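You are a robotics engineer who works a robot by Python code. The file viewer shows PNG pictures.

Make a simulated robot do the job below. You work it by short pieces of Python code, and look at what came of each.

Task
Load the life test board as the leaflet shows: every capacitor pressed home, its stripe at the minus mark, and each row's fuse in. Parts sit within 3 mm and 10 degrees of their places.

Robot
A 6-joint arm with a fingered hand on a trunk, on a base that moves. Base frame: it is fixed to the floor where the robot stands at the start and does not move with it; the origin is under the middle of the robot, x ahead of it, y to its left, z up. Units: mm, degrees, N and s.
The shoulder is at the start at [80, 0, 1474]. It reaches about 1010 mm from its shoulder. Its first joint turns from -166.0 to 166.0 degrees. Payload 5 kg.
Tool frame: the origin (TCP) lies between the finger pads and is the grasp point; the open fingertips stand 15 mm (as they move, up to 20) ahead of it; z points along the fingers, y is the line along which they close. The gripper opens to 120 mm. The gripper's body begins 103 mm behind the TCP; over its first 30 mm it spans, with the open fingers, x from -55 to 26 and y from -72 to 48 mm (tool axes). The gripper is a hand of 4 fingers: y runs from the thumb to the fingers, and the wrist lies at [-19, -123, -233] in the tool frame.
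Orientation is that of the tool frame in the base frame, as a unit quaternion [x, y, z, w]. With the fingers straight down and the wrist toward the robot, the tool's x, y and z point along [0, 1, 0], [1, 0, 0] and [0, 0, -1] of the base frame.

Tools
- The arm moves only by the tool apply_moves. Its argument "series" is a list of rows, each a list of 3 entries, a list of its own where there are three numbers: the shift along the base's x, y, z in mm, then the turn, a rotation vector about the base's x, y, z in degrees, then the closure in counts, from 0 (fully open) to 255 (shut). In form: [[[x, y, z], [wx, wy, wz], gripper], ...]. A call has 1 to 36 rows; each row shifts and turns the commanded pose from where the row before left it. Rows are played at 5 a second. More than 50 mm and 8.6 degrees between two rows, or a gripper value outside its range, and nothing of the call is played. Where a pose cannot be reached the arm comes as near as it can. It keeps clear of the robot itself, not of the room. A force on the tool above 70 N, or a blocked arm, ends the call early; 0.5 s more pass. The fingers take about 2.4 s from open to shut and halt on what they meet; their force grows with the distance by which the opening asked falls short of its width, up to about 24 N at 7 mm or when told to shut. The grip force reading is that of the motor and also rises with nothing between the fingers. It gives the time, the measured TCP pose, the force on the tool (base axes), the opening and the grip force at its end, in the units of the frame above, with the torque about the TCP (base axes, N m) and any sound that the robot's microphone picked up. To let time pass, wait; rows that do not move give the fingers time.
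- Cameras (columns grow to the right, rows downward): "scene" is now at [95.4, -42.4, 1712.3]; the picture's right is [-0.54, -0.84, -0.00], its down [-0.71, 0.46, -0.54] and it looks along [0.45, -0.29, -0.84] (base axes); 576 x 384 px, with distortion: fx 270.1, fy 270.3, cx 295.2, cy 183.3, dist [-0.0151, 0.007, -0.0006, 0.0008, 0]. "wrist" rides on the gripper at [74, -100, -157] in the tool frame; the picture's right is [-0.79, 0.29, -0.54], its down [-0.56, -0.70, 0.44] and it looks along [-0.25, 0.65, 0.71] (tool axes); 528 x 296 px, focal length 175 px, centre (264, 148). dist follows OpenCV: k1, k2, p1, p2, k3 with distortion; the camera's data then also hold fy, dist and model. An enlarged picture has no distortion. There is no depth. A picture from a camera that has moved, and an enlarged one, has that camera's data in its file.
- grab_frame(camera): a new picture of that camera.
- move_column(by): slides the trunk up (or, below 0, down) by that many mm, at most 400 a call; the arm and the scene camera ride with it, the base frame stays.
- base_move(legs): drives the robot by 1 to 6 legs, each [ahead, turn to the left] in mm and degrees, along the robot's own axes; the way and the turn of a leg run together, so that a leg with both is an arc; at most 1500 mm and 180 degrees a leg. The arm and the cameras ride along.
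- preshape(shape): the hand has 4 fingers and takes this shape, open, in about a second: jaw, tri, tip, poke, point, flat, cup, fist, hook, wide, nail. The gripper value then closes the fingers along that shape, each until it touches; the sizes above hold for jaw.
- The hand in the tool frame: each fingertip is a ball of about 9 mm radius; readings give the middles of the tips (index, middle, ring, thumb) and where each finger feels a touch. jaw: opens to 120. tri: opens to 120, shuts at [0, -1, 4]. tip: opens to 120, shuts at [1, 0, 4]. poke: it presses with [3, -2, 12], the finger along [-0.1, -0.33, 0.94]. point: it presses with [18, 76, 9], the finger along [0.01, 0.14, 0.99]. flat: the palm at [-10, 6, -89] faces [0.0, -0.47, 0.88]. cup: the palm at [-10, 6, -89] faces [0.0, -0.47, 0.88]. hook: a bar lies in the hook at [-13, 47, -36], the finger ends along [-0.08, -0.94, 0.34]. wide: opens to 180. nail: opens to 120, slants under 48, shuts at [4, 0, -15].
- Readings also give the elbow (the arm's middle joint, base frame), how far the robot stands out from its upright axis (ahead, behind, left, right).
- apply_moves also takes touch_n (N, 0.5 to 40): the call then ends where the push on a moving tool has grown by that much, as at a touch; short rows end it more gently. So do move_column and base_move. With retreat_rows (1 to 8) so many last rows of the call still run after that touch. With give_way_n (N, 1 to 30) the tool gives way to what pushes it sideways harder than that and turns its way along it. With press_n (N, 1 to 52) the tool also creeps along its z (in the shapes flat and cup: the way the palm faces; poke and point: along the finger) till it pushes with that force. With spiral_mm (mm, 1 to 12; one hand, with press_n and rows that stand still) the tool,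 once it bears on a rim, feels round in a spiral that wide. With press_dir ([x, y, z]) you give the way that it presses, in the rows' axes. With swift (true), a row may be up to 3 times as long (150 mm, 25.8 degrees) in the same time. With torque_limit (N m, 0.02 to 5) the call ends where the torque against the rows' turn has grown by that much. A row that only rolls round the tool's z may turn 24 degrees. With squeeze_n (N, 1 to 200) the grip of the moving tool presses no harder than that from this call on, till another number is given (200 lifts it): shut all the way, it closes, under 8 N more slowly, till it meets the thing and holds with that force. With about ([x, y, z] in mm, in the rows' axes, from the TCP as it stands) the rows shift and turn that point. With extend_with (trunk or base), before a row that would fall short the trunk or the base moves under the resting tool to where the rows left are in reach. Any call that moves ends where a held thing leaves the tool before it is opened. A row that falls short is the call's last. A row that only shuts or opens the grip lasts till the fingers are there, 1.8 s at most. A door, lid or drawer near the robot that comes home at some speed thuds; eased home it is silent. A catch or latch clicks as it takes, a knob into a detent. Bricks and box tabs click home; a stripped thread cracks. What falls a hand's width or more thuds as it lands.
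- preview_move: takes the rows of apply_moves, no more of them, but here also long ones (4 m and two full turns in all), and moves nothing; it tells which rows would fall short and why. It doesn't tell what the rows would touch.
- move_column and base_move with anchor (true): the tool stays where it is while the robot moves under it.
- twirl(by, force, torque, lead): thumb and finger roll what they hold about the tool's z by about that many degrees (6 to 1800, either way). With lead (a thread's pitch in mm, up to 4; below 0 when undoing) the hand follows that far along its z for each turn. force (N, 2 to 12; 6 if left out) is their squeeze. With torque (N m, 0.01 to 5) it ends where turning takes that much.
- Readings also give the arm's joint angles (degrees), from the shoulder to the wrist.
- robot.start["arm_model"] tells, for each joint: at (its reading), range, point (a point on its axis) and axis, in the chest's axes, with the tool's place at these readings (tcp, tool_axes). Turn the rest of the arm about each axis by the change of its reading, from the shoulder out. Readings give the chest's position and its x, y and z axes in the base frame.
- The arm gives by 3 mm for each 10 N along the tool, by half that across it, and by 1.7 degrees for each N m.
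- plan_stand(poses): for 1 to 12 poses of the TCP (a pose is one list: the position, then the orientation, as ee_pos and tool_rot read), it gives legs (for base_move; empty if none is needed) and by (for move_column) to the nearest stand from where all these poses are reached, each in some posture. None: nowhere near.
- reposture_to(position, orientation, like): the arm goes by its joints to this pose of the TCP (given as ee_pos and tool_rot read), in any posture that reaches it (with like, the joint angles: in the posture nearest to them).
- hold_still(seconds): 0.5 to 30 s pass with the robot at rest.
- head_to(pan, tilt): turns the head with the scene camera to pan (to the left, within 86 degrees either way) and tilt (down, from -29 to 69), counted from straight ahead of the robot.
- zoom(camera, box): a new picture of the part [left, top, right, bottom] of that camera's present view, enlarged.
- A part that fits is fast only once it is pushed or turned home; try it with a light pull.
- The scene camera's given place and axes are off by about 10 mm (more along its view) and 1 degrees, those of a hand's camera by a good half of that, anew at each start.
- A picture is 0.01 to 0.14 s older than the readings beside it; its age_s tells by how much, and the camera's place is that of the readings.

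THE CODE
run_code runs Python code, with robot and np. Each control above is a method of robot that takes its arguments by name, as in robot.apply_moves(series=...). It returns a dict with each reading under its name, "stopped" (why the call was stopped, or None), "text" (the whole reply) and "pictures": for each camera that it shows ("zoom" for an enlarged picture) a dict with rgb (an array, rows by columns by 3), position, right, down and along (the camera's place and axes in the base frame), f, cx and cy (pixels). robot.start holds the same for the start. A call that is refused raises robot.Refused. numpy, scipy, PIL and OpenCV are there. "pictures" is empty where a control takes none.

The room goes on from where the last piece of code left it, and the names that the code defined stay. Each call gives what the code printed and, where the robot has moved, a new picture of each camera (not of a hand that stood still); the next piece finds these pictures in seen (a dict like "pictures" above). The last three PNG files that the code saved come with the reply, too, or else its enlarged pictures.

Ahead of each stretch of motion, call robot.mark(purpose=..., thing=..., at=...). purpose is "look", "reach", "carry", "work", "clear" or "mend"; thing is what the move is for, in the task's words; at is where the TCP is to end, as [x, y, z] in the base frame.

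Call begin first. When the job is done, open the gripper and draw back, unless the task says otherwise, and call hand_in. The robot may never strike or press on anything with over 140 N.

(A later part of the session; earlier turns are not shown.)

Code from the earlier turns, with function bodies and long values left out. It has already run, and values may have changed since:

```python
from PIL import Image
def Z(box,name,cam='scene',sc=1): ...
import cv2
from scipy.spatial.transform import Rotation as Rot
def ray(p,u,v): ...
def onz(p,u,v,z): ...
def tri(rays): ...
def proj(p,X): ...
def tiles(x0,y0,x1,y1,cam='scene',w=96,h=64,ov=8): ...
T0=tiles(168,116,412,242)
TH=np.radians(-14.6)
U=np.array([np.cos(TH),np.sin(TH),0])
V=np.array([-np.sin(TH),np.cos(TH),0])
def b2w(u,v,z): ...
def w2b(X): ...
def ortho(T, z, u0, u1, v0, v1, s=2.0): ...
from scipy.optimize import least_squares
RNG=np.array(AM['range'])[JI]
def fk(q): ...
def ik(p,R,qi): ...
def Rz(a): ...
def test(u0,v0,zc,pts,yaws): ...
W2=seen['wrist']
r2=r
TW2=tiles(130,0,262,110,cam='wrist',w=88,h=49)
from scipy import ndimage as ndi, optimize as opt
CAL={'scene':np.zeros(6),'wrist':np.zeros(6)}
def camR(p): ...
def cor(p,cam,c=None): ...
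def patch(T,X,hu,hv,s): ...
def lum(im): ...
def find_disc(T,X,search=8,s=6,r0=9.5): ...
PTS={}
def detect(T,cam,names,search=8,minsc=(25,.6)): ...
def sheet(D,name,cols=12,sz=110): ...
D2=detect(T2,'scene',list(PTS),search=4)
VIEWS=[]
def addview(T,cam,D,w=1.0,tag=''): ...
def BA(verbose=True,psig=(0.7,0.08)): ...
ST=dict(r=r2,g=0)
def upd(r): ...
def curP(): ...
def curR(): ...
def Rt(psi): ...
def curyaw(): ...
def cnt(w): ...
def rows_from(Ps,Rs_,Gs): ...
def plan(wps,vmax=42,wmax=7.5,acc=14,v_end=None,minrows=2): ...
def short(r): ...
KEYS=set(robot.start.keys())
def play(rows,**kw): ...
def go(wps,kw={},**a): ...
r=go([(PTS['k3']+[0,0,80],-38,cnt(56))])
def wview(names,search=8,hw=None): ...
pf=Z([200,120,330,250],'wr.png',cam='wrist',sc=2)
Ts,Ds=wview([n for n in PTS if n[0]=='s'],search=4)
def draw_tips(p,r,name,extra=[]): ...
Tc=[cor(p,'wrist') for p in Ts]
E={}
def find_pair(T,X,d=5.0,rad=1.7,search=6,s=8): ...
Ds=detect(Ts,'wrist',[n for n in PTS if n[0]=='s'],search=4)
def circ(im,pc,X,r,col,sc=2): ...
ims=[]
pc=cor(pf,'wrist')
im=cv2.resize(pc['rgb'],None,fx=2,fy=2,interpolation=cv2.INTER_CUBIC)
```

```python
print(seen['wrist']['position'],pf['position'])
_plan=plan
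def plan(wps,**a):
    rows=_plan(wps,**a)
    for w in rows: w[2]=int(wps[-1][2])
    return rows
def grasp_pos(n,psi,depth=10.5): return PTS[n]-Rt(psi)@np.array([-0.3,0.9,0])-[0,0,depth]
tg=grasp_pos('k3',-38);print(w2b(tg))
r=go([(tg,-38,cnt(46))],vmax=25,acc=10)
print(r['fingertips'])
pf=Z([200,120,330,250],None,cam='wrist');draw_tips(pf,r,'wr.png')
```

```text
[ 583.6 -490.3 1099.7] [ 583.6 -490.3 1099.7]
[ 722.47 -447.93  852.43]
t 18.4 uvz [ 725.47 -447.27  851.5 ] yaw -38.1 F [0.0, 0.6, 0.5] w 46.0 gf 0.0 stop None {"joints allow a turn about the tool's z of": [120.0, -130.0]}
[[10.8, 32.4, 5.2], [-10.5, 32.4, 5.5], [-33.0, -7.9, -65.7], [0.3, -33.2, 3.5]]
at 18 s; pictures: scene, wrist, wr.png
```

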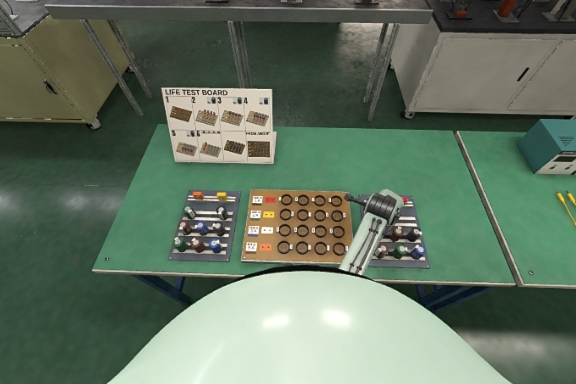

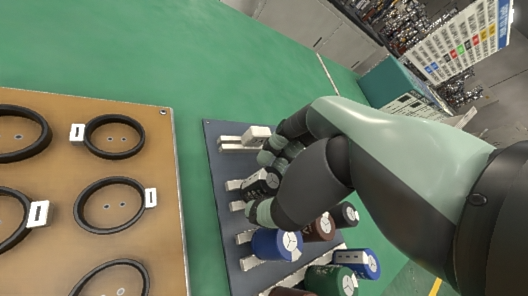

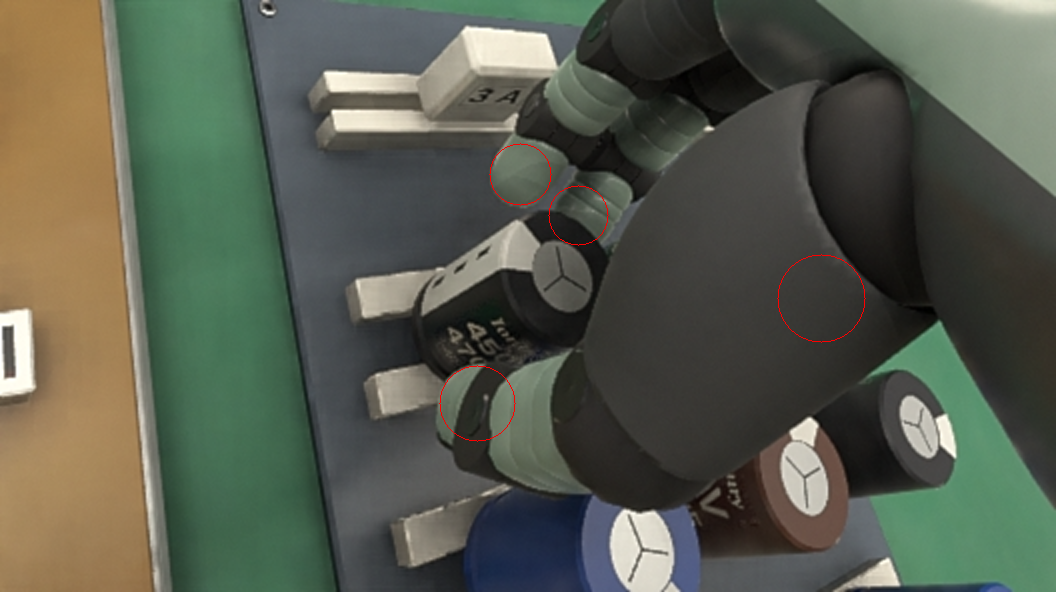

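```python
def calview(names,tag,search=3,ba=True,verbose=True):
    T,D=wview(names,search=search)
    for n in list(D):
        d=D[n]
        if 'r' in d and (abs(d['r']-8.95)>.35 or d['score']<45): D.pop(n)
        elif 'm' in d and (d['m']<.7 or d['score']<.93): D.pop(n)
    print([(n,np.round(w2b(d['X']-PTS[n]),1)[:2].tolist())+((round(d['ang']),) if 'ang' in d else ()) for n,d in D.items()])
    if D and len(D)>=2:
        addview(T,'wrist',D,tag=tag)
        if ba: BA(verbose)
    return D
D=calview(list(PTS),'W4',search=4)
sheet(D,'sh.png',cols=8,sz=150)
print(w2b(grasp_pos('k3',-38)),w2b(curP()))
```

```text
[('k3', [0.3, -1.0], 52), ('b3', [-0.2, -0.9], -170), ('n3', [-0.2, -1.4], -36), ('k4', [-0.2, -2.0], -112), ('s03', [0.9, 0.1]), ('s13', [0.5, 0.1])]
scene [-3.43  7.65 14.93 -0.54 -0.27 -0.29] [1.13 3.11 4.08 0.08 0.08 0.09]
wrist [ 1.56  0.79 -8.28  0.1  -0.22  0.14] [2.7  2.72 3.72 0.11 0.09 0.1 ]
S2 35 rms mm 0.07 [-0.06  0.13  0.29  0.01 -0.04  0.01]
S0 36 rms mm 0.05 [ 0.1  -0.18 -0.32 -0.02 -0.   -0.01]
S1 27 rms mm 0.05 [-0.07  0.1   0.11  0.01  0.04  0.  ]
Wm 8 rms mm 0.31 [ 0.01  0.05 -0.05  0.02  0.02  0.03]
W3 7 rms mm 0.05 [ 0.29 -0.37 -0.56 -0.   -0.   -0.  ]
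W4 6 rms mm 0.04 [-0.27  0.34  0.47 -0.01 -0.02 -0.02]
k3 [ 722.96 -448.8   863.46] [1.35 1.21 5.07]
k1 [718.6  101.64 863.46] [1.76 1.38 5.07]
s00 [ 788.97 -124.86  824.68] [1.64 1.26 5.09]
s33 [ 604.49 -312.4   824.68] [1.32 1.1  5.09]
[ 722.43 -448.01  852.96] [ 725.47 -447.27  851.5 ]
at 18 s; pictures: sh.png
```

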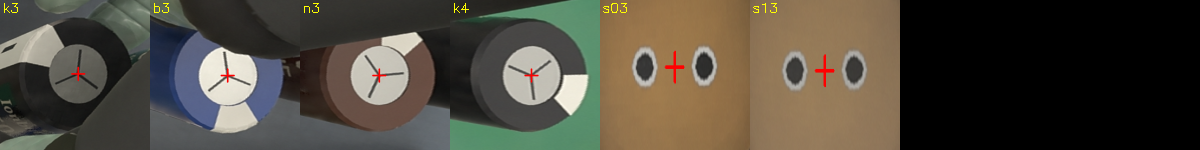

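```python
d=grasp_pos('k3',-38)-curP();d[2]=0
Z3=[0,0,0]
r=play([[d.tolist(),Z3,cnt(46)],[Z3,Z3,255]])
print(r['text'])
pf=Z([220,140,308,220],None,cam='wrist');draw_tips(pf,r,'wr.png')
```

```text
t 19.9 uvz [ 722.59 -447.71  852.4 ] yaw -38.1 F [-0.2, -0.5, 0.1] w 29.5 gf 14.7 stop None {'touch': [[6.8, 15.8, 5.2], [-6.5, 15.0, 4.2], None, [0.5, -18.0, 4.5]], "joints allow a turn about the tool's z of": [130.0, -130.0]}
time: 19.9
ee_pos: [586.4, -615.4, 852.4]
tool_rot: [0.947, 0.32, -0.001, -0.001]
ft_force: [-0.2, -0.5, 0.1]
wrist_torque: [0.0, 0.03, -0.03]
gripper_width: 29.5
grasp_force: 14.7
shape: tri
fingertips: [[11.7, 22.2, 4.7], [-10.9, 21.2, 4.2], [-33.0, -7.9, -65.7], [0.6, -26.4, 4.5]]
touch: [[6.8, 15.8, 5.2], [-6.5, 15.0, 4.2], -, [0.5, -18.0, 4.5]]
joint angles: [30.2, 7.1, 0.0, 91.2, -6.7, -62.0, 10.9]
elbow: [249.1, -296.1, 1075.8]
joints allow a turn about the tool's z of: [130.0, -130.0]
trunk travel left (down, up): [-754.0, 86.0]
robot x, y, heading: [103.6, -219.9, -12.7]
stands out: [616.0, 296.0, 338.0, 350.0]
chest position: [102.6, -221.2, 1474.1]
chest axes: [[0.9757, -0.2191, 0.0], [0.2191, 0.9757, 0.0001], [0.0, -0.0001, 1.0]]
head pan, tilt: [0.0, 55.0]
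at 20 s; pictures: scene, wrist, wr.png
```

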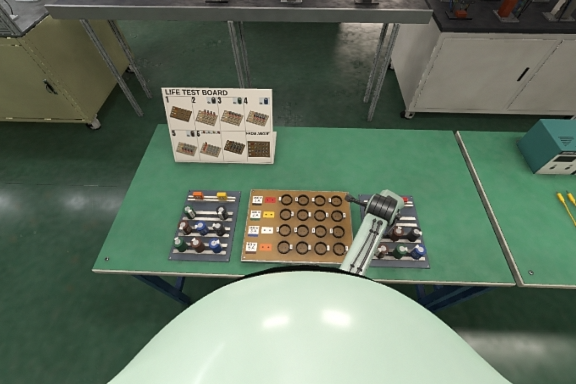

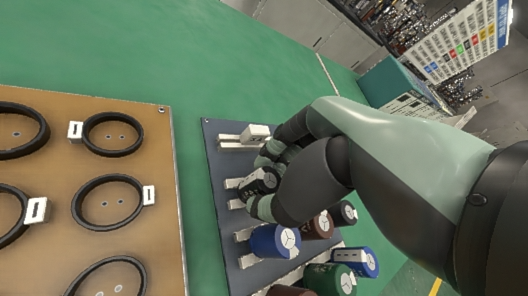

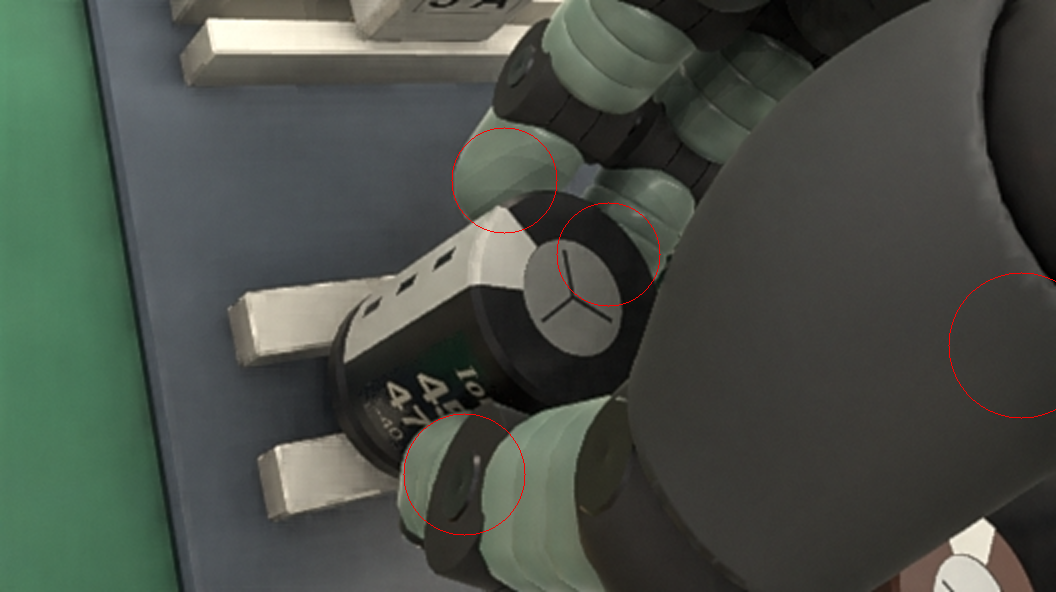

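```python
ST['cmd']=(curP()+[0,0,-.4],curR())
def measP(): return np.array(ST['r']['ee_pos'],float)
def measR(): return Rot.from_quat(ST['r']['tool_rot']).as_matrix()
def yawof(R): y=R[:,1];return (np.degrees(np.arctan2(y[1],y[0])-TH)+180)%360-180
def curP(): return ST['cmd'][0].copy()
def curR(): return ST['cmd'][1].copy()
def curyaw(): return yawof(curR())
def resync(): ST['cmd']=(measP(),measR())
LOG=[]
def short(r):
    e=measP()-curP();er=np.degrees(Rot.from_matrix(measR()@curR().T).as_rotvec())
    print('t',r['time'],'uvz',w2b(r['ee_pos']),'yaw %.1f'%yawof(measR()),'err',w2b(e),w2b(er),'F',w2b(r['ft_force']),'w',r['gripper_width'],'gf',r['grasp_force'],'stop',r['stopped'],{k:v for k,v in r.items() if k not in KEYS and 'joints allow' not in k})
def play(rows,sync=False,**kw):
    for i in range(0,len(rows),36):
        part=rows[i:i+36]
        r=upd(robot.apply_moves(series=part,**kw));ST['g']=part[-1][2]
        P,R=ST['cmd']
        for a,b,_ in part: P=P+a;R=Rot.from_rotvec(np.radians(b)).as_matrix()@R
        ST['cmd']=(P,R);LOG.append((P,R,r['ee_pos'],r['tool_rot'],r['joint angles']))
        if r['stopped']: break
    short(r)
    if r['stopped'] or sync: resync()
    return r
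def touch_center(r):
    t=np.array([a for a in r['touch'] if a is not None],float)
    f=least_squares(lambda c:np.hypot(t[:,0]-c[0],t[:,1]-c[1])-17.4,[0,0]);return f.x,f.fun,t[:,2].mean()
print(touch_center(r))
HC=49.0
c=np.r_[touch_center(r)[0],0]
psi2=0
slot=PTS['s03'];dz=HC-11
hov=slot-Rt(psi2)@c+[0,0,dz+19]
robot.mark(purpose='carry',thing='black capacitor',at=(hov-[0,0,19]).tolist())
p0=curP()
r=go([(p0+[0,0,30],-38,255),(p0*.85+hov*.15+[0,0,62],-33,255),(np.r_[(p0*.1+hov*.9)[:2],922],-3,255),(hov+[0,0,15],psi2,255),(hov,psi2,255)],vmax=35)
print(r['fingertips'],touch_center(r))
pf=Z([205,150,305,230],'wr.png',cam='wrist',sc=2)
```

```text
(array([ 1.12, -0.63]), array([-0.01, -0.01, -0.02]), np.float64(4.633333333333334))
t 22.5 uvz [ 789.45 -313.63  879.8 ] yaw -0.5 err [-1.71 -1.69 -1.88] [-0.11  0.23 -0.51] F [ 0.38  0.93 -0.6 ] w 26.1 gf 23.8 stop None {'touch': [[7.8, 16.3, 4.1], [-7.0, 15.3, 4.0], None, [1.6, -17.0, 3.3]]}
[[11.4, 21.0, 4.0], [-10.8, 20.4, 4.3], [-32.4, -5.5, -77.7], [-0.8, -24.0, 3.6]] (array([1.49, 0.21]), array([-0.12, -0.09, -0.19]), np.float64(3.7999999999999994))
at 22 s; pictures: scene, wrist, wr.png
```

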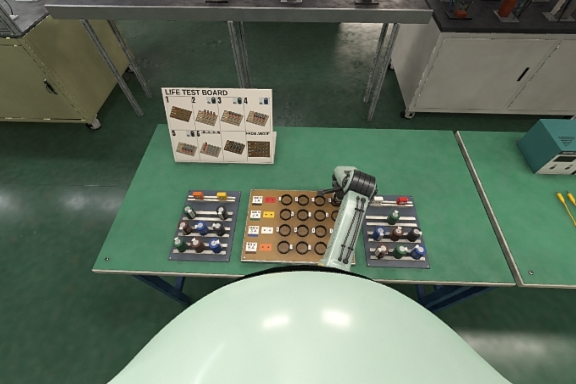

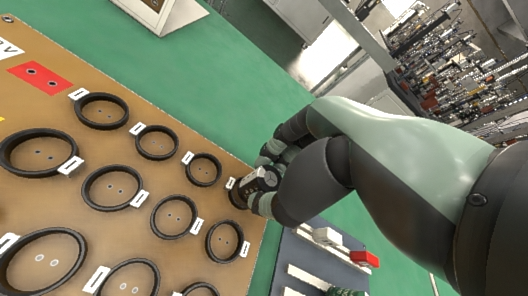

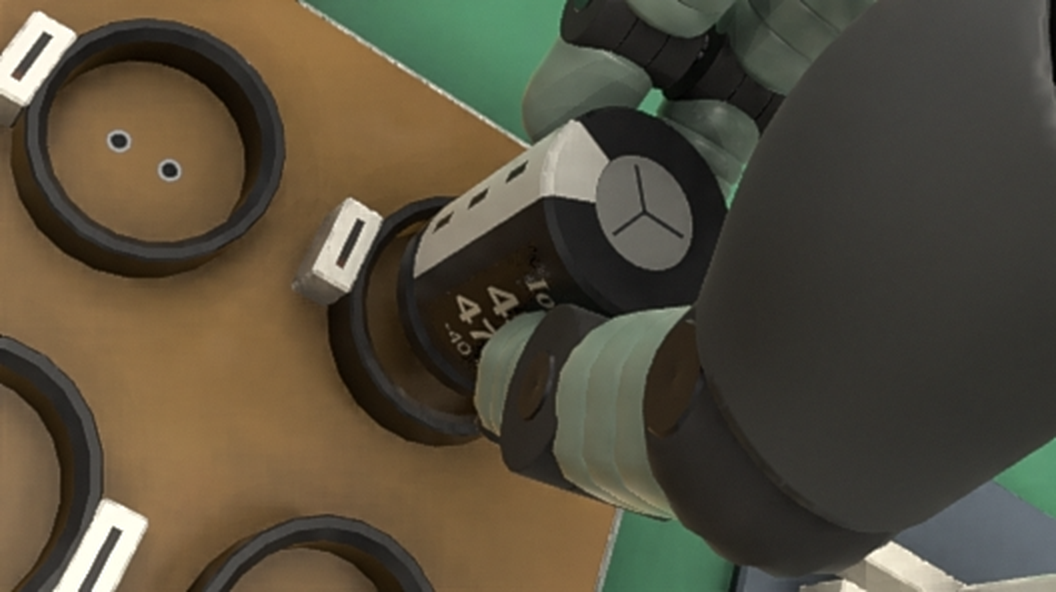

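```python
D=calview([n for n in PTS if n[0] in 'sf'],'W5',search=4)
def viewcam(p):
    v=VIEWS[-1]
    same=np.linalg.norm(np.array(v['p']['position'])-p['position'])<.3
    return cor(p,'wrist',CAL['wrist']+(v['dv'] if same else 0))
pc=viewcam(pf)
c=np.r_[touch_center(r)[0],0];C=measP()+measR()@c
d=find_disc([pc],C+[0,0,11],search=5);print(w2b(d['X']),w2b(C),d['r'],d['ang'],w2b(PTS['s03']))
im=cv2.resize(pc['rgb'],None,fx=2,fy=2,interpolation=cv2.INTER_CUBIC)
circ(im,pc,C+[0,0,11],17.4,(255,0,0));circ(im,pc,C+[0,0,11],8.95,(255,0,0));circ(im,pc,C+[0,0,11-49],17.4,(0,255,0))
circ(im,pc,PTS['s03']+[0,0,10],20,(0,255,255));circ(im,pc,PTS['s02']+[0,0,10],20,(0,255,255))
Image.fromarray(im).save('a.png')
```

```text
[('s00', [-0.1, -1.8]), ('s01', [-0.2, -1.5]), ('s02', [-0.2, -1.2]), ('s11', [0.1, -1.5]), ('s12', [0.1, -1.1]), ('s13', [0.1, -0.7])]
scene [-3.63  7.27 14.74 -0.52 -0.27 -0.26] [1.08 3.06 4.01 0.07 0.08 0.09]
wrist [ 1.75 -0.31 -8.69  0.06 -0.22  0.16] [2.69 2.51 3.66 0.1  0.09 0.09]
S2 35 rms mm 0.07 [ 0.07  0.11  0.31  0.02 -0.03  0.  ]
S0 36 rms mm 0.06 [ 0.07 -0.26 -0.29 -0.02 -0.   -0.01]
S1 27 rms mm 0.05 [-0.17  0.19  0.06 -0.01  0.03  0.01]
Wm 8 rms mm 0.32 [ 0.07  0.21  0.02 -0.    0.04  0.03]
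W3 7 rms mm 0.05 [ 0.27 -0.21 -0.21 -0.01  0.    0.  ]
W4 6 rms mm 0.04 [-0.29  0.53  0.8  -0.02 -0.02 -0.02]
W5 6 rms mm 0.03 [-0.02 -0.55 -0.7   0.03 -0.03 -0.01]
k3 [ 723.56 -448.89  863.92] [1.12 1.1  5.02]
k1 [719.49 101.65 863.92] [1.39 1.19 5.01]
s00 [ 789.83 -124.93  825.09] [1.29 1.1  5.04]
s33 [ 605.15 -312.41  825.09] [1.05 0.97 5.04]
[ 793.11 -312.76  890.8 ] [ 789.67 -312.15  879.8 ] 8.998632399600513 88.18649152033322 [ 791.28 -310.92  825.1 ]
at 22 s; pictures: a.png
```

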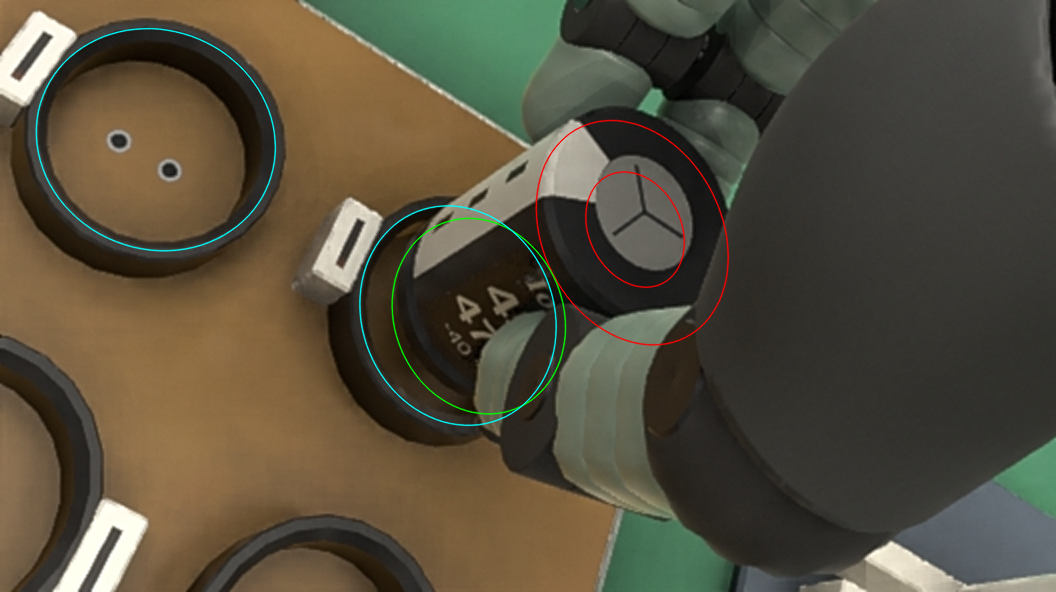

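```python
def viewcam(p,cam='wrist'):
    for v in VIEWS[::-1]:
        if v['cam']==cam and np.linalg.norm(np.array(v['p']['position'])-p['position'])<.3 and np.linalg.norm(np.array(v['p']['along'])-p['along'])<.002: return cor(p,cam,CAL[cam]+v['dv'])
    return cor(p,cam)
def besttile(T,X,cam):
    b=None
    for p in T:
        pc=viewcam(p,cam);q=proj(pc,X);H,W=p['rgb'].shape[:2];m=min(q[0],W-q[0],q[1],H-q[1])
        if b is None or m>b[0]: b=(m,pc)
    return b[1]
ims=[]
for T,cam,n in[(TW2,'wrist','n4'),(TW2,'wrist','b4'),(T0,'scene','b4'),(T0,'scene','g2')]:
    pc=besttile(T,PTS[n]-[0,0,25],cam);sc=4
    im=cv2.resize(pc['rgb'],None,fx=sc,fy=sc,interpolation=cv2.INTER_CUBIC)
    circ(im,pc,PTS[n]-[0,0,1],17.3,(255,0,0),sc);circ(im,pc,PTS[n]-[0,0,49],17.3,(0,255,0),sc)
    q=(proj(pc,PTS[n]-[0,0,25])*sc).astype(int);im=np.pad(im,((350,350),(350,350),(0,0)));ims.append(im[q[1]:q[1]+700,q[0]+50:q[0]+650])
Image.fromarray(np.vstack([np.hstack(ims[:2]),np.hstack(ims[2:])])).save('a.png')
```

```text
at 22 s; pictures: a.png
```

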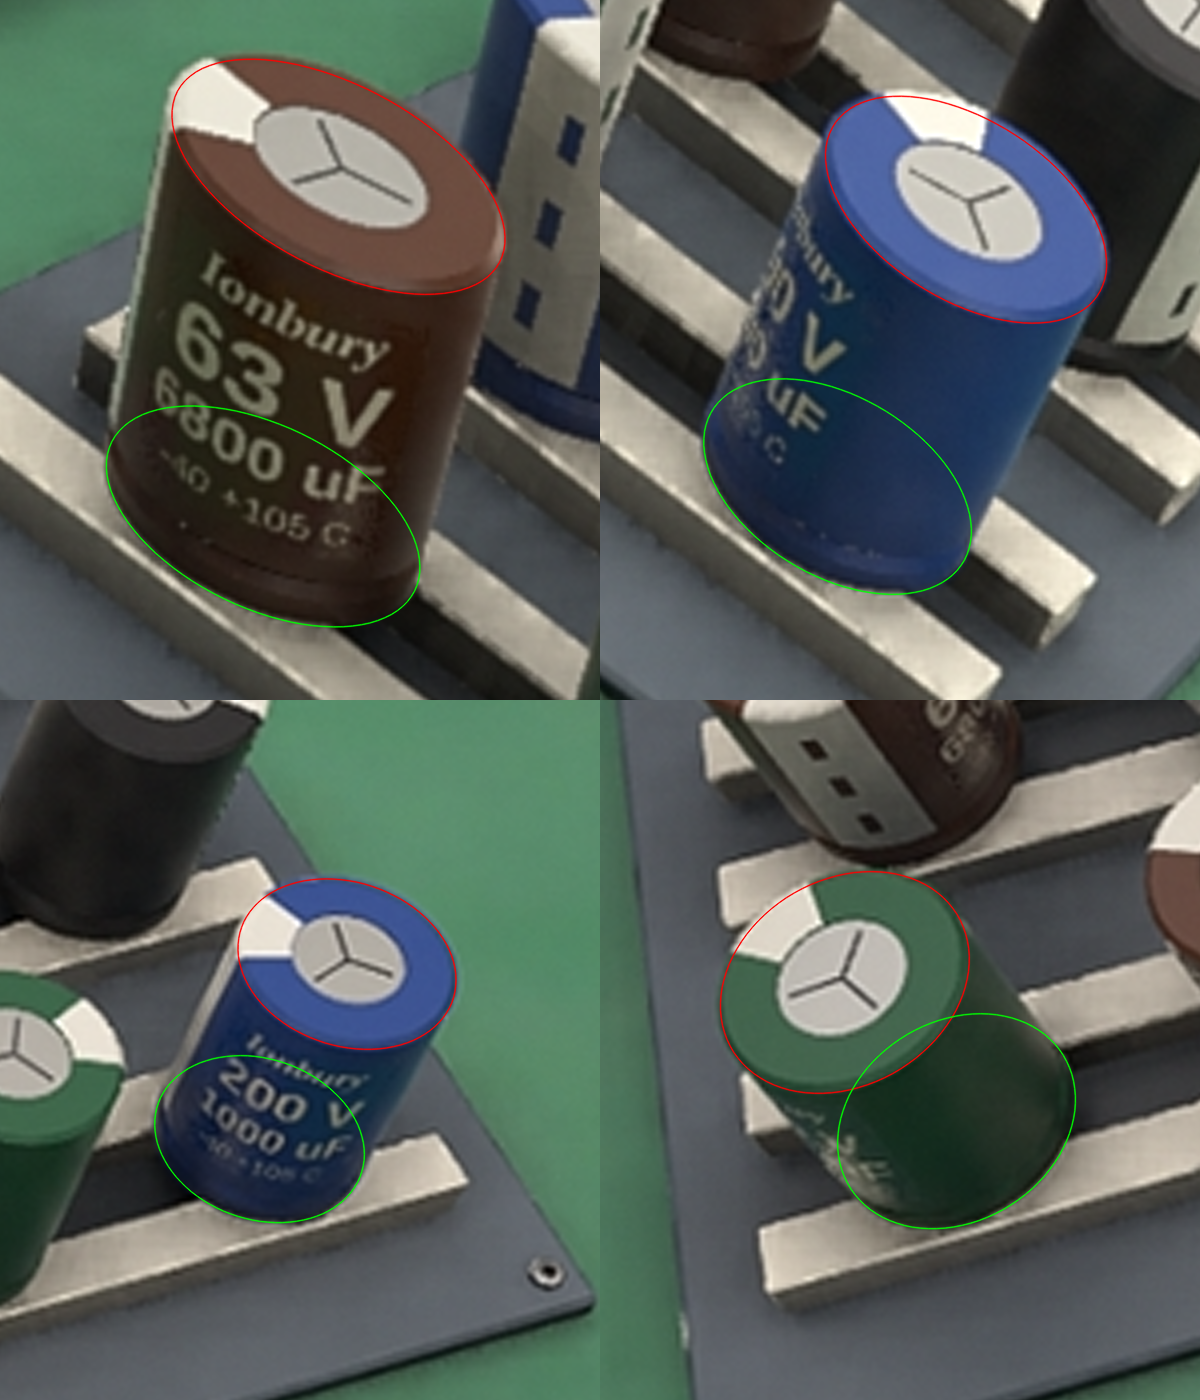

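```python
RC=17.3;HB=48.6
def cyl_curves(pc,top,tilt):
    R=Rot.from_rotvec(np.radians(tilt[0]*U+tilt[1]*V)).as_matrix();ax=R[:,2];e1=R@U;e2=R@V
    th=np.linspace(0,2*np.pi,72,endpoint=False);dirs=np.cos(th)[:,None]*e1+np.sin(th)[:,None]*e2
    disc=(top+8.95*dirs,top+9.2*dirs)
    w=pc['position']-(top-ax*HB);w=w-ax*(w@ax);Dw=np.linalg.norm(w);a=w/Dw;b=np.cross(ax,a);lim=np.arccos(RC/Dw)
    th=np.linspace(-lim,lim,50);dirs=np.cos(th)[:,None]*a+np.sin(th)[:,None]*b
    bot=(top-ax*HB+RC*dirs,top-ax*(HB+.3)+(RC+.25)*dirs)
    hs=np.linspace(3,43,30)[:,None];sides=[]
    for k in(0,-1): sides.append((top-ax*hs+RC*dirs[k],top-ax*hs+(RC+.25)*dirs[k]))
    return [disc,bot]+sides,ax
def fit_held(pc,r,top0,name='a.png',sz=1.0):
    F=ndi.gaussian_filter(np.sqrt(pc['rgb'].astype(np.float32)),(.7,.7,0))
    Rm=Rot.from_quat(r['tool_rot']).as_matrix();Pm=np.array(r['ee_pos'])
    tips=[Pm+Rm@t for t in r['fingertips']];th_=tips[3]
    def vis(P):
        d=P-pc['position'];d/=np.linalg.norm(d,axis=1)[:,None];ok=np.ones(len(P),bool)
        for k,rad in((0,12),(1,13),(2,14),(3,16)):
            c=th_+Rm@np.array([0,-4*k,-9*k])-pc['position'];ok&=np.linalg.norm(np.cross(d,c),axis=1)>rad
        return ok
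    x=np.r_[top0,0,0]
    for rng in(14,8,4,3):
        cs,_=cyl_curves(pc,x[:3],x[3:]);obs=[]
        for k,(A,B) in enumerate(cs):
            a=proj(pc,A);tg=np.gradient(a,axis=0);nn=np.stack([tg[:,1],-tg[:,0]],1);nn/=np.linalg.norm(nn,axis=1)[:,None]
            nn*=np.sign(((proj(pc,B)-a)*nn).sum(1))[:,None]
            rr=rng if k==0 else min(rng,5)
            ss=np.arange(-rr,rr+.1,.25);Q=a[:,None]+ss[None,:,None]*nn[:,None]
            I=np.stack([ndi.map_coordinates(F[...,c],[Q[...,1],Q[...,0]],order=1,mode='nearest') for c in range(3)],-1)
            dI=np.gradient(I,axis=1)*4
            G=np.clip(-dI.min(-1)*0-dI.mean(-1),0,None) if k==0 else np.linalg.norm(dI,axis=-1)
            G=G*np.exp(-(ss/(1.3*rr))**2)
            j=G.argmax(1);g=G.max(1);ok=(g>.3)&(vis(A) if k else True)&(j>0)&(j<len(ss)-1)
            if rng==14 and k>0: ok[:]=False
            obs.append((ok,Q[np.arange(len(a)),j],nn))
        def res(y):
            cs,_=cyl_curves(pc,y[:3],y[3:]);o=[]
            for (A,B),(ok,q,nn) in zip(cs,obs): o.append(((proj(pc,A)-q)*nn).sum(1)[ok]/1.5)
            return np.r_[np.concatenate(o),(y[2]-top0[2])/sz*1.5,y[3:]/3]
        x=least_squares(res,x,loss='cauchy',f_scale=.7).x
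    cs,ax=cyl_curves(pc,x[:3],x[3:])
    im=cv2.resize(pc['rgb'],None,fx=2,fy=2,interpolation=cv2.INTER_CUBIC)
    for (A,B),(ok,q,nn) in zip(cs,obs):
        cv2.polylines(im,[np.round(((proj(pc,A)+.5)*2-.5)*8).astype(np.int32)],False,(0,255,0),1,cv2.LINE_AA,3)
        for a in q[ok]: cv2.circle(im,tuple(int(v) for v in (a+.5)*2),1,(255,0,0),-1)
    if name: Image.fromarray(im).save(name)
    return x[:3],x[:3]-ax*HB,x[3:],[int(o[0].sum()) for o in obs]
tp,bt,tl,nn=fit_held(pc if False else viewcam(pf),r,d['X'])
print(w2b(tp),w2b(bt),tl,nn,'slot',w2b(PTS['s03']),'tcp',w2b(measP()))
```

```text
[ 792.86 -312.51  891.18] [ 793.2  -313.08  842.59] [-0.67 -0.4 ] [63, 36, 30, 0] slot [ 791.28 -310.92  825.1 ] tcp [ 789.45 -313.63  879.8 ]
at 22 s; pictures: a.png
```

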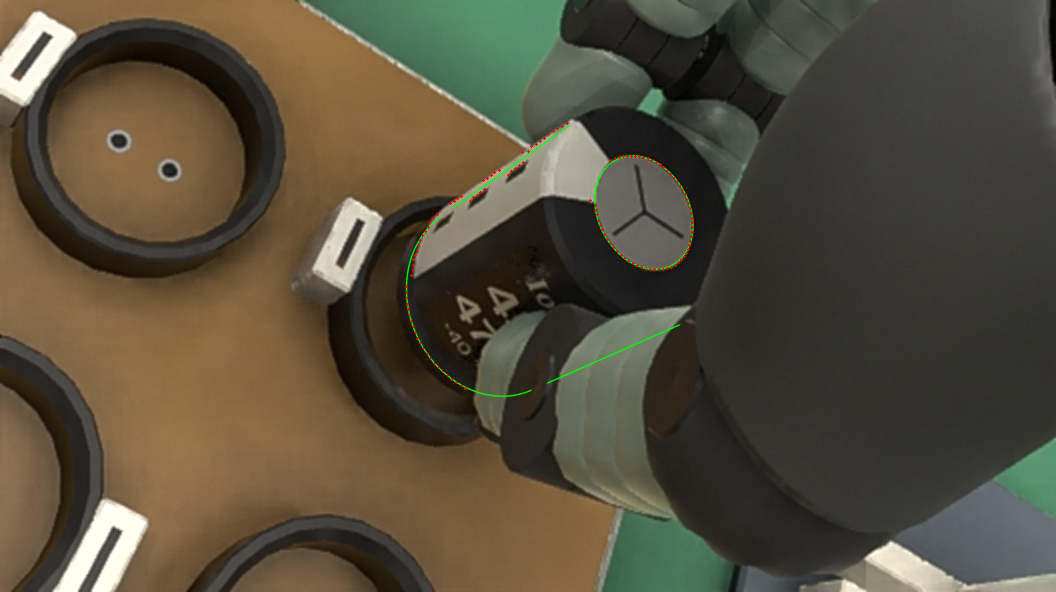

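```python
dv_=b2w(-1.4,1.1,0)
rows=[[(dv_+[0,0,-3]).tolist(),[0,0,2.0],255]]+[[[0,0,-4],Z3,255]]*5
r=play(rows,touch_n=5)
print(r['text'])
pf=Z([205,150,305,230],'wr.png',cam='wrist',sc=2)
```

```text
t 24.2 uvz [ 789.3  -313.46  866.1 ] yaw 1.5 err [-0.46 -2.62  7.42] [-0.16 -0.02 -0.47] F [ 3.61  0.42 -1.3 ] w 26.6 gf 23.8 stop stopped in row 6: the force on the tool changed by as much as was asked; the commanded pose now lies on the row's line, as far along as the tool got {'touch': [[8.6, 15.7, 4.2], [-8.0, 15.7, 4.1], None, [-0.2, -17.2, 3.1]], 'stopped in row 6': "the force on the tool changed by as much as was asked; the commanded pose now lies on the row's line, as far along as the tool got"}
time: 24.2
ee_pos: [684.8, -502.3, 866.1]
tool_rot: [0.783, 0.622, -0.001, 0.001]
ft_force: [3.6, -0.5, -1.3]
wrist_torque: [-0.02, -0.09, -0.04]
gripper_width: 26.6
grasp_force: 23.8
shape: tri
fingertips: [[11.4, 21.0, 4.0], [-10.8, 20.4, 4.3], [-32.4, -5.5, -77.7], [-0.8, -24.0, 3.6]]
touch: [[8.6, 15.7, 4.2], [-8.0, 15.7, 4.1], -, [-0.2, -17.2, 3.1]]
joint angles: [21.1, 11.1, 0.0, 88.4, 13.7, -64.8, -22.9]
elbow: [278.1, -301.9, 1080.1]
joints allow a turn about the tool's z of: [150.0, -100.0]
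trunk travel left (down, up): [-754.0, 86.0]
robot x, y, heading: [103.7, -219.9, -12.7]
stands out: [699.0, 296.0, 338.0, 338.0]
chest position: [102.9, -220.5, 1474.6]
chest axes: [[0.9757, -0.2191, -0.0002], [0.2191, 0.9757, 0.0], [0.0002, -0.0001, 1.0]]
head pan, tilt: [0.0, 55.0]
stopped in row 6: the force on the tool changed by as much as was asked; the commanded pose now lies on the row's line, as far along as the tool got
at 24 s; pictures: scene, wrist, wr.png
```

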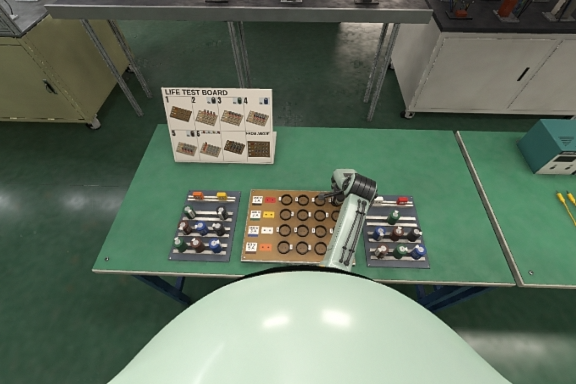

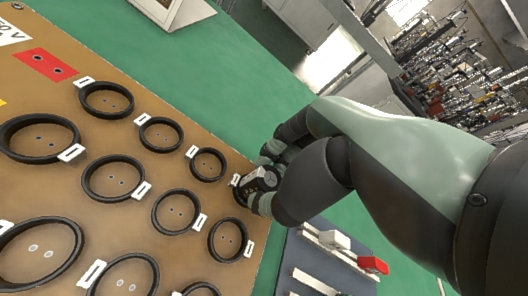

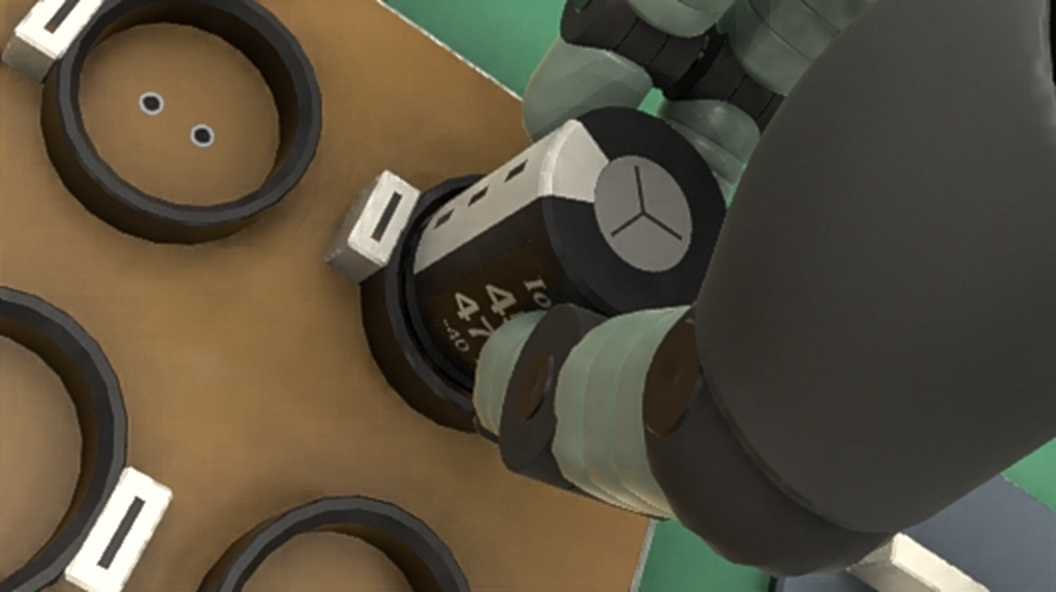

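```python
robot.mark(purpose='work',thing='black capacitor',at=(measP()-[0,0,4]).tolist())
r=play([[b2w(.6,0,0).tolist(),Z3,255]]+[[Z3,Z3,255]]*3,press_n=15,sync=True)
print(r['text'])
pf=Z([205,150,305,230],'wr.png',cam='wrist',sc=2)
```

```text
t 25.4 uvz [ 791.55 -312.98  863.  ] yaw 1.7 err [ 1.65  0.48 -3.1 ] [-0.12 -0.34  0.16] F [-0.63  0.04  8.8 ] w 26.5 gf 24.5 stop None {'mean force': [-0.19, -0.23, 9.21], 'touch': [[8.2, 16.3, 3.8], [-8.0, 15.0, 3.9], None, [1.1, -17.1, 2.7]], 'heard': 'snap'}
time: 25.4
ee_pos: [687.1, -502.4, 863.0]
tool_rot: [0.782, 0.623, 0.0, 0.004]
ft_force: [-0.6, 0.2, 8.8]
mean force: [-0.19, -0.23, 9.21]
wrist_torque: [0.05, 0.02, -0.04]
gripper_width: 26.5
grasp_force: 24.5
shape: tri
fingertips: [[11.4, 21.0, 4.0], [-10.8, 20.4, 4.3], [-32.4, -5.5, -77.7], [-0.8, -24.0, 3.6]]
touch: [[8.2, 16.3, 3.8], [-8.0, 15.0, 3.9], -, [1.1, -17.1, 2.7]]
joint angles: [21.1, 11.2, 0.0, 87.3, 13.7, -63.7, -23.1]
elbow: [277.9, -303.8, 1083.9]
joints allow a turn about the tool's z of: [140.0, -90.0]
trunk travel left (down, up): [-754.0, 86.0]
robot x, y, heading: [103.6, -219.9, -12.7]
stands out: [700.0, 296.0, 338.0, 338.0]
chest position: [102.3, -219.5, 1475.8]
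chest axes: [[0.9757, -0.2192, 0.0006], [0.2192, 0.9757, -0.0001], [-0.0006, 0.0003, 1.0]]
head pan, tilt: [0.0, 55.0]
heard: snap
at 25 s; pictures: scene, wrist, wr.png
```

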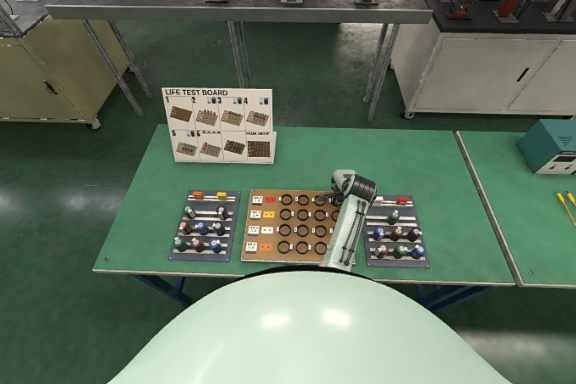

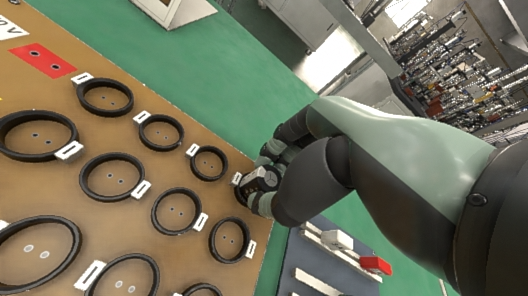

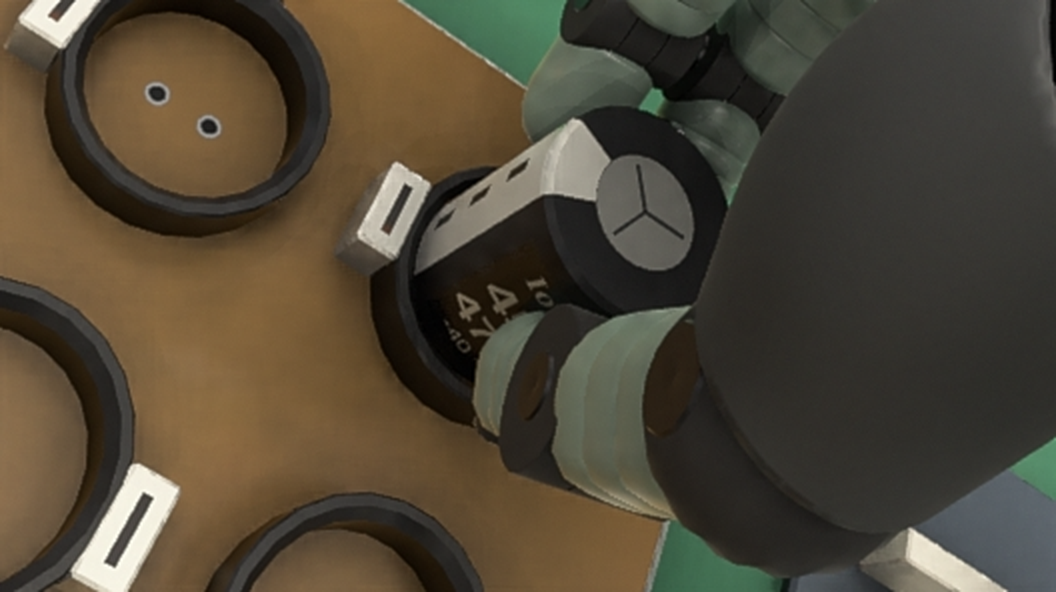

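```python
def resect(names,search=4):
    """camera pose of the present wrist view from mapped holes, without changing the map"""
    T,D=wview(names,search=search)
    D={n:d for n,d in D.items() if ('m' in d and d['m']>.7 and d['score']>.93) or ('r' in d and abs(d['r']-8.95)<.35 and d['score']>45)}
    p=T[0] if T else robot.grab_frame(camera='wrist')['pictures']['wrist']
    def res(x):
        pc=cor(p,'wrist',CAL['wrist']+x);R=camR(pc);o=[x[:3]/1.0,x[3:]/.1]
        for n,d in D.items():
            Xc=R.T@(PTS[n]-pc['position']);o.append((Xc-d['dir']*np.linalg.norm(Xc))/.15)
        return np.concatenate(o)
    x=least_squares(res,np.zeros(6),loss='soft_l1').x
    return x,D,T
x,D,T=resect([n for n in PTS if n[0]=='s' and n!='s03']);print(x,list(D))
pc=cor(pf,'wrist',CAL['wrist']+x)
print(w2b(pc['position']-cor(pf,'wrist')['position']))
d=find_disc([pc],PTS['s03']+[0,0,49],search=5);print(w2b(d['X']),d['r'],d['ang'],w2b(PTS['s03']))
r=play([[[0,0,2],Z3,255],[[0,0,2],Z3,255],[Z3,Z3,255],[Z3,Z3,255]],sync=True)
```

```text
[ 0.09 -0.7  -0.23  0.02 -0.01  0.01] ['s00', 's01', 's02', 's11', 's12', 's13']
[0.36 0.39 0.52]
[ 792.28 -311.84  874.1 ] 9.04430470517111 89.41812533260196 [ 791.28 -310.92  825.1 ]
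t 26.2 uvz [ 791.36 -312.62  863.1 ] yaw 1.7 err [-0.2   0.36 -3.9 ] [ 0.07  0.09 -0.  ] F [ 2.17 -1.6   2.4 ] w 26.5 gf 23.6 stop None {'mean force': [0.96, -1.17, 2.28], 'touch': [[8.0, 16.1, 3.9], [-8.4, 15.6, 4.8], None, [1.2, -17.3, 3.5]]}
at 26 s; pictures: scene, wrist, 105_zoom.png, 106_zoom.png, 107_zoom.png
```

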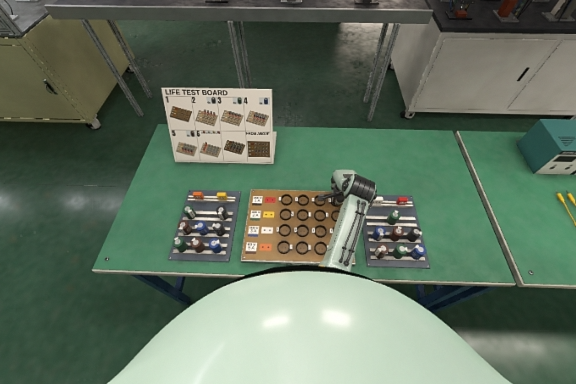

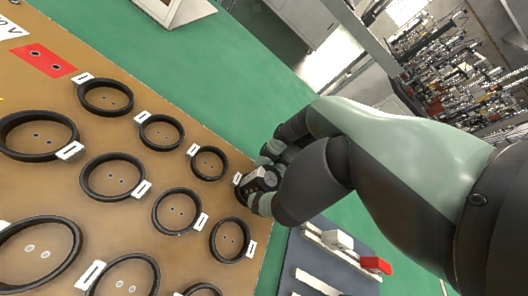

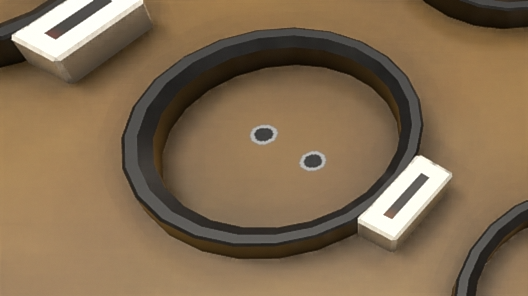

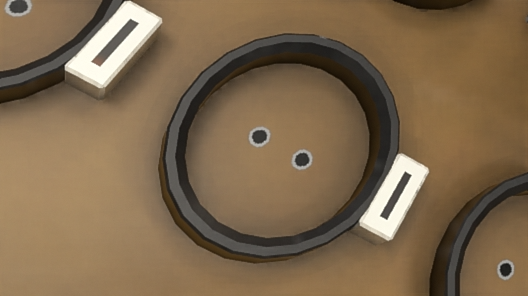

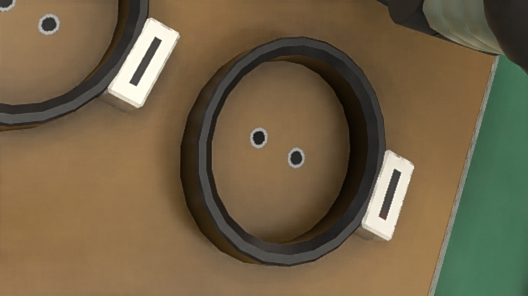

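```python
r=play([[[0,0,2],Z3,255],[[0,0,2],Z3,255],[Z3,Z3,255],[Z3,Z3,255]],sync=True)
```

```text
t 27.1 uvz [ 790.52 -311.8   863.4 ] yaw 1.7 err [-0.83  0.82 -3.7 ] [ 0.14  0.18 -0.  ] F [ 3.28 -0.7  -5.2 ] w 26.4 gf 23.8 stop None {'mean force': [3.16, -1.0, -5.54], 'touch': [[7.8, 15.3, 4.1], [-7.7, 14.1, 5.3], None, [1.5, -17.6, 2.8]]}
at 27 s; pictures: scene, wrist
```

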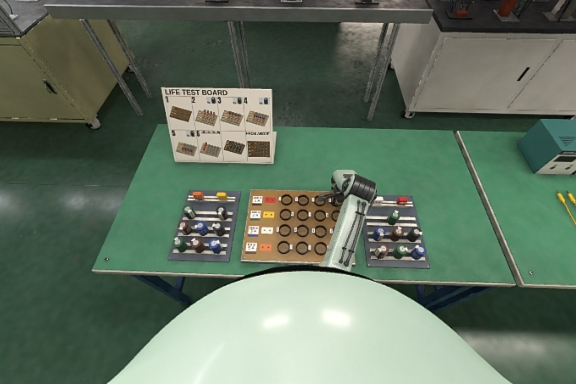

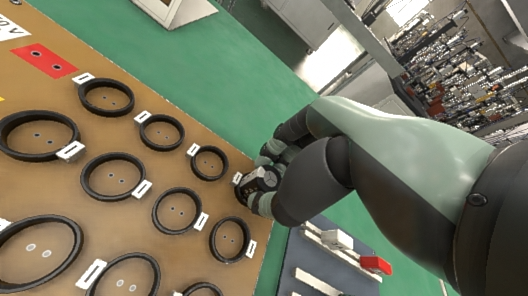

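```python
def cam_in_tool(ee,q,p):
    R=Rot.from_quat(q).as_matrix();return R.T@(np.array(p['position'])-ee),np.degrees(Rot.from_matrix(R.T@camR(p)).as_rotvec())
print(cam_in_tool(robot.start['ee_pos'],robot.start['tool_rot'],robot.start['pictures']['wrist']))
print(cam_in_tool(r2['ee_pos'],r2['tool_rot'],W2))
print(cam_in_tool([586.5,-615.7,944.3],[0.946, 0.324, 0.0, 0.001],VIEWS[4]['p']))
print(cam_in_tool(LOG[0][2],LOG[0][3],VIEWS[6]['p']))
print(cam_in_tool(LOG[2][2],LOG[2][3],pf))
print(cam_in_tool(r['ee_pos'],r['tool_rot'],seen['wrist']))
# reach masks
CH=np.array([102.5,-221.1,1474.1]);CR=Rz(-12.66)
def jointsat(P,psi,qi): return ik(CR.T@(P-CH),CR.T@Rt(psi),qi)
def yawrange(P):
    out=[]
    for sgn in(-1,1):
        last=0
        lims=[]
        for z in(P[2],945):
            Pz=np.r_[P[:2],z];q,e=jointsat(Pz,0,np.array([0,15,85,0,-65,0.]));last=0
            for y in range(0,171,5):
                q,e=jointsat(Pz,sgn*y,q)
                if e>.5 or (q<RNG[:,0]+3).any() or (q>RNG[:,1]-3).any() or q[2]<28: break
                last=y
            lims.append(last)
        out.append(sgn*min(lims))
    return out
YR={n:yawrange(np.r_[PTS[n][:2],853 if n[0] in 'kgbn' else 862]) for n in PTS if n[0]!='f'}
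print(YR)
ANG={n:d['ang'] for n,d in D2.items() if 'ang' in d}
print({n:[round(v['ang'][n]) for v in VIEWS if n in v['ang']] for n in ANG})
```

```text
(array([  75.3,  -99.8, -155.8]), array([-34.8 ,  48.08, 140.64]))
(array([  74.3 , -100.23, -155.71]), array([-34.79,  47.89, 140.48]))
(array([  74.49, -100.55, -155.64]), array([-34.85,  47.97, 140.46]))
(array([  73.51,  -98.56, -156.25]), array([-34.73,  48.  , 140.59]))
(array([  73.61, -101.03, -155.4 ]), array([-34.79,  48.02, 140.69]))
(array([  73.5 ,  -99.86, -156.15]), array([-35.07,  48.03, 140.63]))
{'g1': [-50, 115], 'k1': [-65, 140], 'n1': [-55, 140], 'b1': [-50, 140], 'k2': [-50, 125], 'g2': [-40, 150], 'n2': [-40, 135], 'b2': [-40, 120], 'k3': [-120, 75], 'g3': [-135, 60], 'b3': [-115, 60], 'n3': [-125, 60], 'k4': [-140, 60], 'n4': [-115, 45], 'g4': [-125, 45], 'b4': [-135, 50], 's00': [-85, 110], 's01': [-90, 105], 's02': [-100, 100], 's03': [-110, 95], 's10': [-75, 95], 's11': [-80, 85], 's12': [-90, 80], 's13': [-100, 75], 's20': [-70, 85], 's21': [-75, 80], 's22': [-85, 70], 's23': [-95, 65], 's30': [-60, 80], 's31': [-70, 70], 's32': [-80, 65], 's33': [-90, 55]}
{'g1': [-128, -128], 'k1': [174, 174], 'n1': [171, 171], 'b1': [111, 111], 'k2': [80, 80], 'g2': [34, 34], 'n2': [43, 43], 'b2': [-69, -69], 'k3': [52, 52, 52, 53, 52], 'g3': [-27, -27, -26, -27], 'b3': [-172, -171, -171, -171, -170], 'n3': [-26, -26, -26, -36], 'k4': [-112, -112, -112, -112], 'n4': [113, 113, 112], 'g4': [-92, -91, -91], 'b4': [45, 45, 45, 46]}
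at 27 s; pictures: none, as the robot has not moved
```

```python
import itertools
FUSE={'o':b2w(790,194,850),'y':b2w(790,106,850),'w':b2w(794,-459,850),'r':b2w(794,-548,850)}
def finger_pts(P,psi,w):
    h=w/2+9.5;R=Rt(psi)
    L=[((11,h,5),9.5),((-11,h,5),9.5),((11,h+5,-11),10.5),((-11,h+5,-11),10.5),((0,-h,4),10),((0,-h-8,-11),12.5)]
    return [(P+R@np.array(a),rad) for a,rad in L]
def clear(P,psi,others,w=46,fuses=True):
    c=30
    for X,rad in finger_pts(P,psi,w):
        for O in others: c=min(c,np.hypot(*(X-O)[:2])-17.5-rad)
        if fuses:
            for O in FUSE.values():
                d=np.abs(w2b(X-O)[:2])-[8,16];c=min(c,np.linalg.norm(np.maximum(d,0))-rad)
    return c
TGT={'k':90.4,'g':-89.6,'b':90.4,'n':-89.6};ROW={'k':0,'g':1,'b':2,'n':3}
def best_yaw(n,s,remaining,seated):
    b=None;oth=[PTS[m] for m in remaining if m!=n];so=[PTS[m] for m in seated]
    d0=(TGT[n[0]]-ANG[n]+180)%360-180
    for dl in(d0,d0-360*np.sign(d0)):
        for p1 in range(YR[n][0],YR[n][1]+1,5):
            p2=p1+dl
            if not YR[s][0]<=p2<=YR[s][1]: continue
            c1=clear(PTS[n],p1,oth);c2=clear(PTS[s],p2,so,w=42,fuses=False)
            m=min(p1-YR[n][0],YR[n][1]-p1,p2-YR[s][0],YR[s][1]-p2)
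            cost=3*max(0,6-c1)**1.5+1*max(0,4-c2)**1.5+abs(dl)/20+(abs(p1)+abs(p2))/50+max(0,15-m)/5
            if b is None or cost<b[0]: b=(cost,p1,p2,c1,c2)
    return b
remaining=[n for n in ANG if n!='k3'];seated=['s03'];PLAN=[]
from functools import lru_cache
lastP,lasty=PTS['s03'],0
for col in 'kgbn':
    caps=[n for n in remaining if n[0]==col];slots=[f's{ROW[col]}{j}' for j in range(4) if f's{ROW[col]}{j}' not in seated]
    cache={};best=None
    for pc_ in itertools.permutations(caps):
        for ps in itertools.permutations(slots):
            tot=0;seq=[];P_,y_=lastP,lasty
            for i,(n,s) in enumerate(zip(pc_,ps)):
                key=(n,s,frozenset(pc_[:i]),frozenset(ps[:i]))
                if key not in cache: cache[key]=best_yaw(n,s,[m for m in remaining if m not in pc_[:i]],seated+list(ps[:i]))
                b=cache[key]
                if b is None: tot=1e9;break
                tot+=b[0]+max(np.linalg.norm(PTS[n]-P_)/100,abs(b[1]-y_)/20)+np.linalg.norm(PTS[n]-PTS[s])/150;P_,y_=PTS[s],b[2];seq.append((n,s)+b)
            if best is None or tot<best[0]: best=(tot,seq)
    if best[0]>1e8: print('none for',col)
    PLAN+=best[1];remaining=[n for n in remaining if n[0]!=col];seated+=slots;lastP,lasty=PTS[best[1][-1][1]],best[1][-1][4]
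for a in PLAN: print(a[:2],np.round(a[2:],1))
```

```text
('k4', 's01') [  14.4 -125.    77.6    5.8   30. ]
('k1', 's00') [  5.8  40.  -43.4  10.2   6.5]
('k2', 's02') [  1.7 -35.  -24.6   7.3  18.1]
('g3', 's13') [  8.4 -35.  -98.    7.4  30. ]
('g4', 's12') [ 12.  -45.  -42.9   3.7   5. ]
('g1', 's10') [ 4.1 35.  73.8  6.8 23.1]
('g2', 's11') [ 17.3 125.    1.    5.2   0.5]
('b2', 's22') [117.7 120.  -80.7  -4.4  25.9]
('b1', 's20') [  3.  -35.  -55.6   7.6  12.4]
('b4', 's23') [ 3.2  0.  45.  27.1  5.6]
('b3', 's21') [  7.9  50.  -48.    9.2   4. ]
('n1', 's30') [  6.9 -40.   59.2  30.   14.1]
('n2', 's33') [  9.3  60.  -72.8  30.   23.1]
('n4', 's32') [  12.  -105.    52.7   30.     9.4]
('n3', 's31') [  4.5  20.  -43.8  30.    5.6]
at 27 s; pictures: none, as the robot has not moved
```

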